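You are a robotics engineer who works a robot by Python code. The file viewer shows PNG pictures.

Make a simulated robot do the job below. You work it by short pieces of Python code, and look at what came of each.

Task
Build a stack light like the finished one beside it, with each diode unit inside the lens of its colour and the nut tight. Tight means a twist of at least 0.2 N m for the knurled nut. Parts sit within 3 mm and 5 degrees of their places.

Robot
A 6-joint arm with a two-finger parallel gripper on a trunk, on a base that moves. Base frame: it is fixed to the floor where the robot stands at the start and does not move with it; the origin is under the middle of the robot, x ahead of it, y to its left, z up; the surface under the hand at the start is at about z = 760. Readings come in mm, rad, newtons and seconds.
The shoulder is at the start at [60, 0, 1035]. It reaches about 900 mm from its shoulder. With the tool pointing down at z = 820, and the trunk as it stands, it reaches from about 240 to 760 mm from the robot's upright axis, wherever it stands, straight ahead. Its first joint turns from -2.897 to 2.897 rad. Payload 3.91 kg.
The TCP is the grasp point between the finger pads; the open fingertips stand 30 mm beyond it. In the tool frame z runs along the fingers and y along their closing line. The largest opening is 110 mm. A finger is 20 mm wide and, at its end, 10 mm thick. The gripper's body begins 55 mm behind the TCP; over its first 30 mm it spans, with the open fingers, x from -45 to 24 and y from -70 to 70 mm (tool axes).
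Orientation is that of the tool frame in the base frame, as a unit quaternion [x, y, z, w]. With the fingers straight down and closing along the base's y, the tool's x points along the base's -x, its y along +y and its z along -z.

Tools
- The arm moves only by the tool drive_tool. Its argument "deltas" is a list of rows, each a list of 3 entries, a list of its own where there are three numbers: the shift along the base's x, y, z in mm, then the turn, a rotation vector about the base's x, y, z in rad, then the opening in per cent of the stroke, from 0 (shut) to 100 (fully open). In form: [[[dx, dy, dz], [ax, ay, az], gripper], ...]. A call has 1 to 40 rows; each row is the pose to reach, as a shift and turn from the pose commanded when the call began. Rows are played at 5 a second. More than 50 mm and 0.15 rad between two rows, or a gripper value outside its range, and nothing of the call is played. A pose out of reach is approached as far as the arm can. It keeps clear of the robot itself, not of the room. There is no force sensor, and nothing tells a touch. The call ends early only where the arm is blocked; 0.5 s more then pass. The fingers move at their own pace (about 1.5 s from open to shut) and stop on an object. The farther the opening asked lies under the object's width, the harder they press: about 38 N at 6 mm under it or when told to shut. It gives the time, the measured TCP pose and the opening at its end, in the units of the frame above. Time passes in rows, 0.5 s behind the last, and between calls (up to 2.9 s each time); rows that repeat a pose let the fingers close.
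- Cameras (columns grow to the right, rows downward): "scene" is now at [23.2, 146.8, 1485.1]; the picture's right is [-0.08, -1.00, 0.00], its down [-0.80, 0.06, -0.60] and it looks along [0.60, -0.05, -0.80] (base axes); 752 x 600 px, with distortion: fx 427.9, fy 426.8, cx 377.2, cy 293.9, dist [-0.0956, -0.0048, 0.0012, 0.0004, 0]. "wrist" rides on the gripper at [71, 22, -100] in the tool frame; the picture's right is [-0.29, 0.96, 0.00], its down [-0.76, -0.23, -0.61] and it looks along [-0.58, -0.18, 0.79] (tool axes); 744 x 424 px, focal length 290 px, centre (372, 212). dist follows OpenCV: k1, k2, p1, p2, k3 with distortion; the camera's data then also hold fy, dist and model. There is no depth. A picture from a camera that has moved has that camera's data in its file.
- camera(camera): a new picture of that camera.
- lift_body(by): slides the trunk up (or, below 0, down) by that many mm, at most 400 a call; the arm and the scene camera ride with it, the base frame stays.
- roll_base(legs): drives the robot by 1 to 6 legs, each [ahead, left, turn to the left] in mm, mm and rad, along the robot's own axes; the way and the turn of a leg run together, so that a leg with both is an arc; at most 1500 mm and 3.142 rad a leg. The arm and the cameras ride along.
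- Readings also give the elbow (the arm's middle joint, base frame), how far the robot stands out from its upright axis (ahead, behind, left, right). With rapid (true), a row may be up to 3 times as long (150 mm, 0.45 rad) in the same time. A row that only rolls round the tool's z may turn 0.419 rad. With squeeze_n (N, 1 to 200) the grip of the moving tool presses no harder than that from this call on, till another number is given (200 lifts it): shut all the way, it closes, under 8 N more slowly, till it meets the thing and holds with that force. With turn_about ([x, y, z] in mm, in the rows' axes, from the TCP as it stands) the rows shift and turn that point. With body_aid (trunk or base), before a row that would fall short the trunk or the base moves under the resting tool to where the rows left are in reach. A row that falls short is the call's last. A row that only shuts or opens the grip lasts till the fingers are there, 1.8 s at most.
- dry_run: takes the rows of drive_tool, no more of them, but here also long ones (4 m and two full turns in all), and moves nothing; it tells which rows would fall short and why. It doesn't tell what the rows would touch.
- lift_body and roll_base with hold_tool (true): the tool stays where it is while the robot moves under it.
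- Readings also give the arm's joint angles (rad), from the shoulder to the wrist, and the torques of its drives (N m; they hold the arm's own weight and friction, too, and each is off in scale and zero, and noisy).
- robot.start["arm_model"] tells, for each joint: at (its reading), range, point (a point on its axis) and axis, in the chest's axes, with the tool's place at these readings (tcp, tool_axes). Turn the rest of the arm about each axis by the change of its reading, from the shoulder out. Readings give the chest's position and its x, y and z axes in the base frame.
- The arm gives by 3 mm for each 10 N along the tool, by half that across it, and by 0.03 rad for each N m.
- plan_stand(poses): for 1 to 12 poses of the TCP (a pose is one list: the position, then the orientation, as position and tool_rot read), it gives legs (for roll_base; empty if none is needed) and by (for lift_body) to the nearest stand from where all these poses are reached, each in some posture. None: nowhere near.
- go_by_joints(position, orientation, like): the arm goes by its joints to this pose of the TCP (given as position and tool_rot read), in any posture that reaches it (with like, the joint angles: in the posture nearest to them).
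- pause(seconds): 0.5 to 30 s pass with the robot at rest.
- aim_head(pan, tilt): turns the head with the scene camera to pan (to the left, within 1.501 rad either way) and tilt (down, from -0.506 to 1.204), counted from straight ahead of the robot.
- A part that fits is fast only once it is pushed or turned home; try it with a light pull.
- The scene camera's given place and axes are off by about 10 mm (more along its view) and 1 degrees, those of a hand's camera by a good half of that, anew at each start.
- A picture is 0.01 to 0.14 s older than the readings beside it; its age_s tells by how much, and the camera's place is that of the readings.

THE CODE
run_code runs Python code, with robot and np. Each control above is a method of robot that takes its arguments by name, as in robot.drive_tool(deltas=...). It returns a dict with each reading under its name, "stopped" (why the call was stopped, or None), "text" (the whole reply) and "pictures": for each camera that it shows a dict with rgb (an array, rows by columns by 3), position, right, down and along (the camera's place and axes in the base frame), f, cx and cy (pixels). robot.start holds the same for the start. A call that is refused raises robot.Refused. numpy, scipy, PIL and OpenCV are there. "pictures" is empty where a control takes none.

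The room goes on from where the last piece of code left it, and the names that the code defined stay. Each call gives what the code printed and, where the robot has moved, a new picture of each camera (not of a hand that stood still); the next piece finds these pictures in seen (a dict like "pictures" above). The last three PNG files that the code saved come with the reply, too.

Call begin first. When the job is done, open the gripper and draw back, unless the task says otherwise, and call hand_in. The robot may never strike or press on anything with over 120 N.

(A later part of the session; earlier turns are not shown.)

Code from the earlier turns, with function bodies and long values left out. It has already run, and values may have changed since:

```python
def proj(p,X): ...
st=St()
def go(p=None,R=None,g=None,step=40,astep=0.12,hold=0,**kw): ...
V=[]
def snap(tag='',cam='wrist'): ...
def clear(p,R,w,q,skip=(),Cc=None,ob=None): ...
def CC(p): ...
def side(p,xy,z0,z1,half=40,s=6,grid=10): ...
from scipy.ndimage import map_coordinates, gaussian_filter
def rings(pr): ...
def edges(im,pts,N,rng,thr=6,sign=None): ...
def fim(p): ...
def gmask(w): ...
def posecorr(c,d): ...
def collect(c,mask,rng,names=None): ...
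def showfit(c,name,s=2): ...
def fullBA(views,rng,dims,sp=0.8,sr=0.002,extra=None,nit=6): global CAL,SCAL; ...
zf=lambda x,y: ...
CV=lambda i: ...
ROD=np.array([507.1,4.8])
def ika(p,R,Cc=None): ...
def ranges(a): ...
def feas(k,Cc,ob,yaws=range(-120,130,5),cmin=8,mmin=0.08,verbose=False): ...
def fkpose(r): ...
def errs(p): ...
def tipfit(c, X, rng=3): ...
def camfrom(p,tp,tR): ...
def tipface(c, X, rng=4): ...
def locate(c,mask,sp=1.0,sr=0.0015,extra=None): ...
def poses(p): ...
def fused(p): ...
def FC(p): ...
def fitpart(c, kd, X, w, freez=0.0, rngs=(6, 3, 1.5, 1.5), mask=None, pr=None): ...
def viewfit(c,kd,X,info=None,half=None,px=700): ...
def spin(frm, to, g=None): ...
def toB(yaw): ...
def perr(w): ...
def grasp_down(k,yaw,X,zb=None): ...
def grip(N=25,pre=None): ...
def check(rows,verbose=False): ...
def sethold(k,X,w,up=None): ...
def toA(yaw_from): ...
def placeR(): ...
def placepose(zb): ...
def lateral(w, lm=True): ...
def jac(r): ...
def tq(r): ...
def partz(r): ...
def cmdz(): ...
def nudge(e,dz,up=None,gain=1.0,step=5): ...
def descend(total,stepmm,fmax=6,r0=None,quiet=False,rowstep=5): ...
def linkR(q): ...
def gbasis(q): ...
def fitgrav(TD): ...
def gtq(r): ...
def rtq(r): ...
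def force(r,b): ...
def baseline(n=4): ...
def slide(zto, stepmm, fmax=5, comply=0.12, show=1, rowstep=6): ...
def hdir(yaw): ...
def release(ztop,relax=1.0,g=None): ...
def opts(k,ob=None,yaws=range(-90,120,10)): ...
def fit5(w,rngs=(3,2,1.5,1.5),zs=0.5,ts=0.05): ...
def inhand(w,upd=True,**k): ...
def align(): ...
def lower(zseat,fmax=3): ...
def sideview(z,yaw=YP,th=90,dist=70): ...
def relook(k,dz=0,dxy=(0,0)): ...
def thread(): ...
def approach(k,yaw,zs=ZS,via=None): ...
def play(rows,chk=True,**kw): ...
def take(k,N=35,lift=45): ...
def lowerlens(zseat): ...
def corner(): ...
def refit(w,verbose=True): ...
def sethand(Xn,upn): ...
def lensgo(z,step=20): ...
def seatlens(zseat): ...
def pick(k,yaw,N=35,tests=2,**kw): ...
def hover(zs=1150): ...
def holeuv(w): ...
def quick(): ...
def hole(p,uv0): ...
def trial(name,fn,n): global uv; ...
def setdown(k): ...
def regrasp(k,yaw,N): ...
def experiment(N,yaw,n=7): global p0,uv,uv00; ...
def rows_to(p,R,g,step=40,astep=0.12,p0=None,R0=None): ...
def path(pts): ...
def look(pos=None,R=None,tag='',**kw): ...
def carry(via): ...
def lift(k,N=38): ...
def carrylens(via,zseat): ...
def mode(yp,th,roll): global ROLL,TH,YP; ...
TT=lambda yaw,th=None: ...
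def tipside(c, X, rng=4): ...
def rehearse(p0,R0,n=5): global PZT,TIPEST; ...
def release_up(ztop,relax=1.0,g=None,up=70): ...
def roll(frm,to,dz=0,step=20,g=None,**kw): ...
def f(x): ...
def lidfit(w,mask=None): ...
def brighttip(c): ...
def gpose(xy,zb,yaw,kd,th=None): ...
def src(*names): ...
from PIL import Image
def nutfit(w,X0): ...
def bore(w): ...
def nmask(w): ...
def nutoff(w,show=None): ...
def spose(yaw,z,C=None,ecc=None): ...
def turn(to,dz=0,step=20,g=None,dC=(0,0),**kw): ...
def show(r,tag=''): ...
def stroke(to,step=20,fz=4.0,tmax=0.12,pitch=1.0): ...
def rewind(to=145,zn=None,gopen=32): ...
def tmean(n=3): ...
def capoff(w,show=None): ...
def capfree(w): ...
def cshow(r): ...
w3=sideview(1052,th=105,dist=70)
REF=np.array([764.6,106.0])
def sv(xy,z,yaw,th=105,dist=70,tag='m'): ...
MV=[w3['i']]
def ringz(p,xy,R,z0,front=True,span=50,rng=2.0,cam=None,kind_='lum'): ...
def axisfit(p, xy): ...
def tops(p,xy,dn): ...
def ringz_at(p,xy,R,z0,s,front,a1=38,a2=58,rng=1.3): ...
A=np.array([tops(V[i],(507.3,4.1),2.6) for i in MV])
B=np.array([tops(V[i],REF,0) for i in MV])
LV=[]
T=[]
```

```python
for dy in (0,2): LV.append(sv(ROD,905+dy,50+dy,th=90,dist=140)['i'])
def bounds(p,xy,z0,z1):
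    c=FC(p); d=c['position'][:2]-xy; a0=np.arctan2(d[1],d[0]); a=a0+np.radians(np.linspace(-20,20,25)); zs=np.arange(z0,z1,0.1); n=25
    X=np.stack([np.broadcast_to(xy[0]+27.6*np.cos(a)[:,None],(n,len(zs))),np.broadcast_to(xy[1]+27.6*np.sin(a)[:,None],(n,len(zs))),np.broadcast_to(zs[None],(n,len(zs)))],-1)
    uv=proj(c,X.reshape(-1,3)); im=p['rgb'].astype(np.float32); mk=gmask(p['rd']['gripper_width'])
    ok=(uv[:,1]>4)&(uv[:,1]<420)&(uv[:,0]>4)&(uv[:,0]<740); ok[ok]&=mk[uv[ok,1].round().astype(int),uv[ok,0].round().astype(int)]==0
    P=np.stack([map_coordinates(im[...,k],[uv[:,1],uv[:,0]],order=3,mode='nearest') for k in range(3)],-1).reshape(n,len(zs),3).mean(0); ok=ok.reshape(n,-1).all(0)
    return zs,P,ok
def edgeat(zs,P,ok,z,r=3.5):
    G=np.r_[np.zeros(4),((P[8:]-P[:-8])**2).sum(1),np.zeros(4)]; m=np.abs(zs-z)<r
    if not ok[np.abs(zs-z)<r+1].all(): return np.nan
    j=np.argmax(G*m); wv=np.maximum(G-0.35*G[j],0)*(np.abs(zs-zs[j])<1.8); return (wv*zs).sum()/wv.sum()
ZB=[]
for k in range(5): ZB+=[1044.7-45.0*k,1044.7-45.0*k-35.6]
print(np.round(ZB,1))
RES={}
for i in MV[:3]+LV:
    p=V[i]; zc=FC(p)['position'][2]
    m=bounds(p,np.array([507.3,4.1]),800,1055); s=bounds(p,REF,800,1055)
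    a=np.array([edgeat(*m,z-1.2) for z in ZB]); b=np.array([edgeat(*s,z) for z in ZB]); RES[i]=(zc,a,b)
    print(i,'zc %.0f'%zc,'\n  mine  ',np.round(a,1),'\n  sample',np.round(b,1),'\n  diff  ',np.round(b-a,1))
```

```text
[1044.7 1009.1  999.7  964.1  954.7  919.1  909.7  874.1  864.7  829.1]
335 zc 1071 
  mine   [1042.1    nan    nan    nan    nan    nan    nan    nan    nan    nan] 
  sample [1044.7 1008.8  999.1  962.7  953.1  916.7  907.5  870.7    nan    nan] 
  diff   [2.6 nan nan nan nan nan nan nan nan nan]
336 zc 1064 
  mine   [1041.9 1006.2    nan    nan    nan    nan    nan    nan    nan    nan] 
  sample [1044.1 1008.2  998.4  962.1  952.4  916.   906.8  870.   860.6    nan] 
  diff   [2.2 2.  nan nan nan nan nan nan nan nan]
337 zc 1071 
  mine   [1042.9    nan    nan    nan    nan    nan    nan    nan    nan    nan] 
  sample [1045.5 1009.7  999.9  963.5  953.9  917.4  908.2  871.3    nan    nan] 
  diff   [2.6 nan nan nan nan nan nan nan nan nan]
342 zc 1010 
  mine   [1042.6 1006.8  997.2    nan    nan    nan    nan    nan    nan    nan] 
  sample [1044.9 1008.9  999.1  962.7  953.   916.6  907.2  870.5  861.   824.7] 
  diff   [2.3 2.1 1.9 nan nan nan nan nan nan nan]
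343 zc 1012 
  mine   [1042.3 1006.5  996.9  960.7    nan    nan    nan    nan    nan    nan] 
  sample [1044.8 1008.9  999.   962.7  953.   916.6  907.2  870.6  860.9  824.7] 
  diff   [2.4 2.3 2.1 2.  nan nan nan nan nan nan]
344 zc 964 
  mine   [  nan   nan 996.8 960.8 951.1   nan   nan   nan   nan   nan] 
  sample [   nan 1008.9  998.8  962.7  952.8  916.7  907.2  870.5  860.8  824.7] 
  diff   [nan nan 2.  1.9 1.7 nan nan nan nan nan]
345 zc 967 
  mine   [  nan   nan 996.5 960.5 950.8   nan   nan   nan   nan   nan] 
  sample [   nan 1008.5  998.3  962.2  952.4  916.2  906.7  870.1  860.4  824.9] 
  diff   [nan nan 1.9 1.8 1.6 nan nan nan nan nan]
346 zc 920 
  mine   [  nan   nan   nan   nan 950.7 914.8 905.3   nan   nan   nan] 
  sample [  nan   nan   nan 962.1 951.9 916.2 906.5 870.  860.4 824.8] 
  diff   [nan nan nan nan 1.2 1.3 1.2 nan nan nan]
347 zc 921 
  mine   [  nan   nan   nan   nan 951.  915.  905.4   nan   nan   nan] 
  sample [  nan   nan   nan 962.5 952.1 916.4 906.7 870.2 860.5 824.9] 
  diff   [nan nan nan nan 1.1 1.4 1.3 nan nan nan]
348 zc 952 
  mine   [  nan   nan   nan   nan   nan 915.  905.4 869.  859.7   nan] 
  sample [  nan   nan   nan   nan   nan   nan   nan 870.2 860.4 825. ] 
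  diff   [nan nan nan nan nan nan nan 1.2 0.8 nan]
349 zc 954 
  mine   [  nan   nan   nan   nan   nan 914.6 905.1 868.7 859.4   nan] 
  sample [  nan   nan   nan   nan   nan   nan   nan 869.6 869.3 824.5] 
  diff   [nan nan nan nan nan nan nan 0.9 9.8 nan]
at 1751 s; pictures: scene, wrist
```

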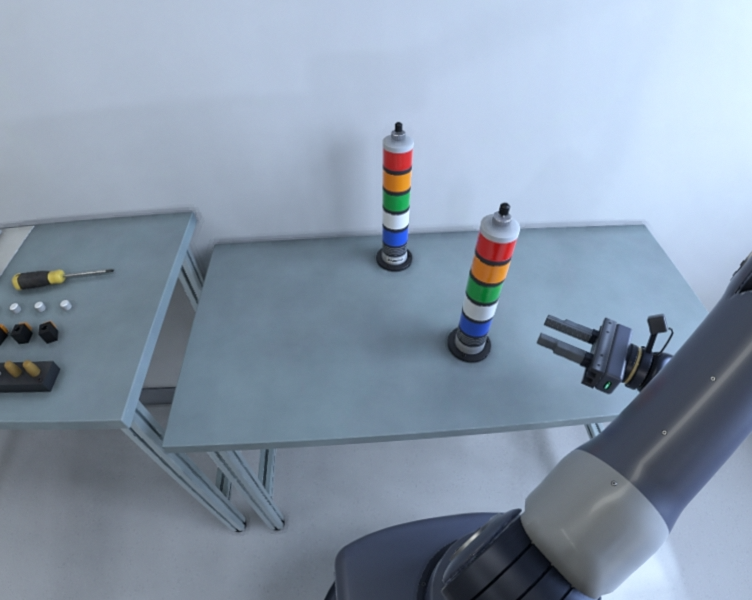

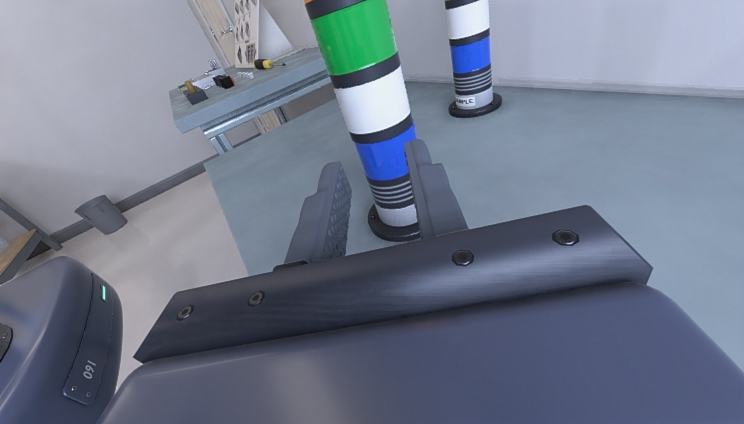

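```python
go(np.r_[ROD,960]-hdir(50)*190,TT(50,90),step=25)
w=look(np.r_[ROD,960]-hdir(50)*200,TT(50,100),'final',g=100,step=25)
s=snap('final','scene')
Image.fromarray(np.hstack([side(w,ROD,755,1100,50,2.6),side(w,REF,755,1100,50,2.6)])).save('a.png')
Image.fromarray(s['rgb'][100:390,330:570]).resize((720,870),Image.LANCZOS).save('b.png')
print(st.last['position'],st.last['gripper_width'],st.last['time_s'])
```

```text
Traceback (most recent call last):
  File "code78", line 18, in look
    if pos is not None or R is not None: go(pos,R,**kw)
                                         ~~^^^^^^^^^^^^
  File "code3", line 32, in go
    return play(rows,**kw)
  File "code57", line 6, in play
    if chk: check(rows)
            ~~~~~^^^^^^
  File "code34", line 9, in check
    if e>1 or m<0.02: raise RuntimeError(f'unreachable {p} q={q1} e={e} m={m}')
                      ^^^^^^^^^^^^^^^^^^^^^^^^^^^^^^^^^^^^^^^^^^^^^^^^^^^^^^^^^
RuntimeError: unreachable [ 378.54 -148.41  960.  ] q=[1.19 0.96 0.   1.59 1.24 1.99 0.56] e=0.0007147535180071378 m=0.0196081308179068
at 1752 s; pictures: scene, wrist
```

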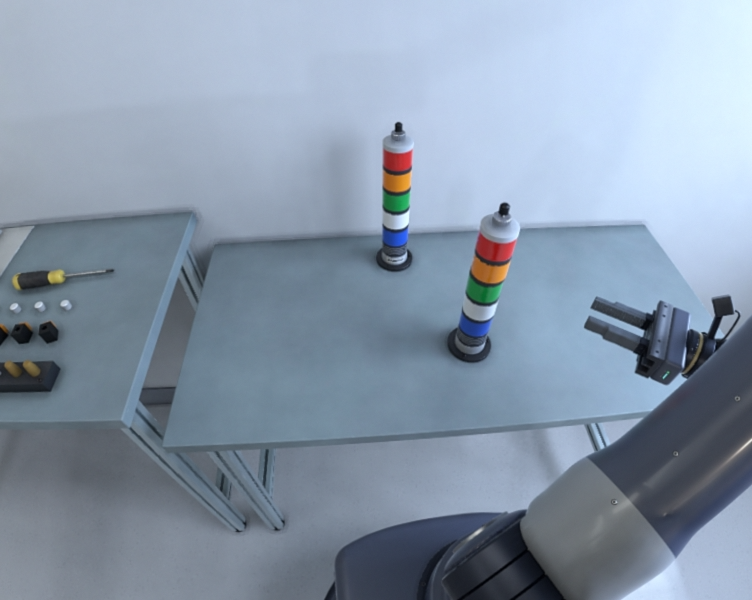

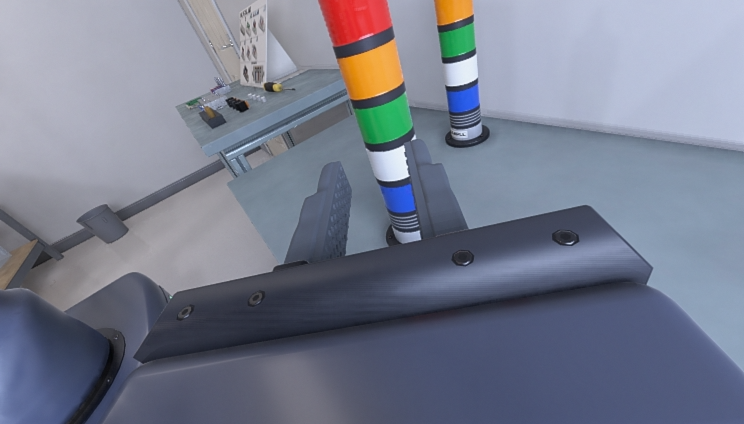

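```python
go(g=100); w=look(st.p+[0,0,60],tag='final',step=20)
s=snap('final','scene')
Image.fromarray(s['rgb'][100:390,330:570]).resize((720,870),Image.LANCZOS).save('b.png')
print(st.last['position'],st.last['gripper_width'],st.last['time_s'])
```

```text
[385.1, -140.8, 1021.8] 110.1 1755.5
at 1755 s; pictures: scene, wrist, b.png
```

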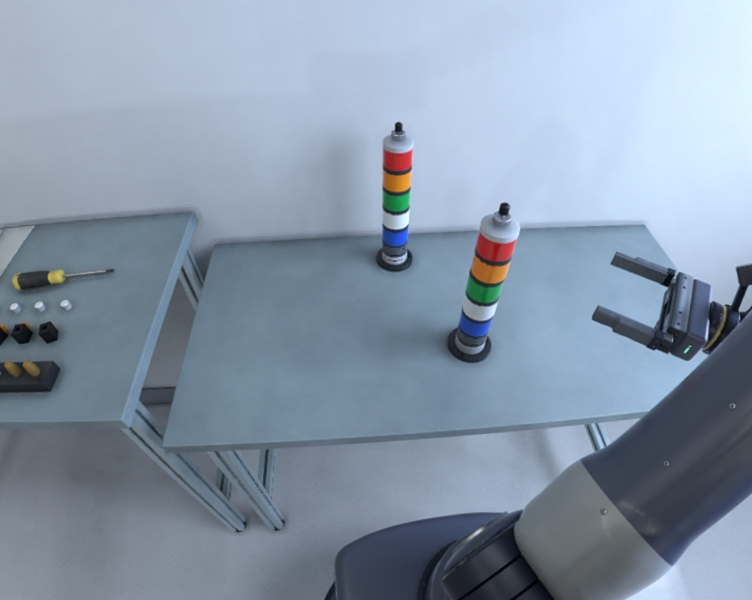

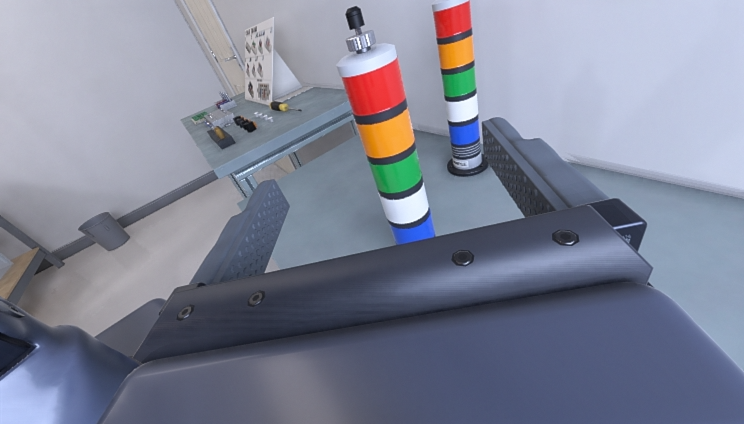

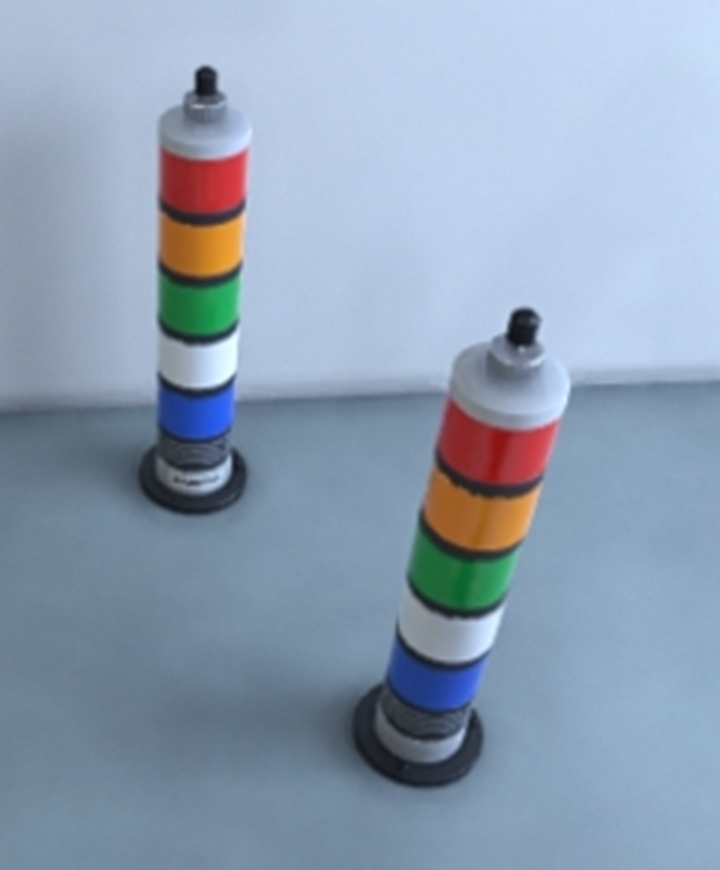

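Request:
hand_in()

```text
Handed in.
```

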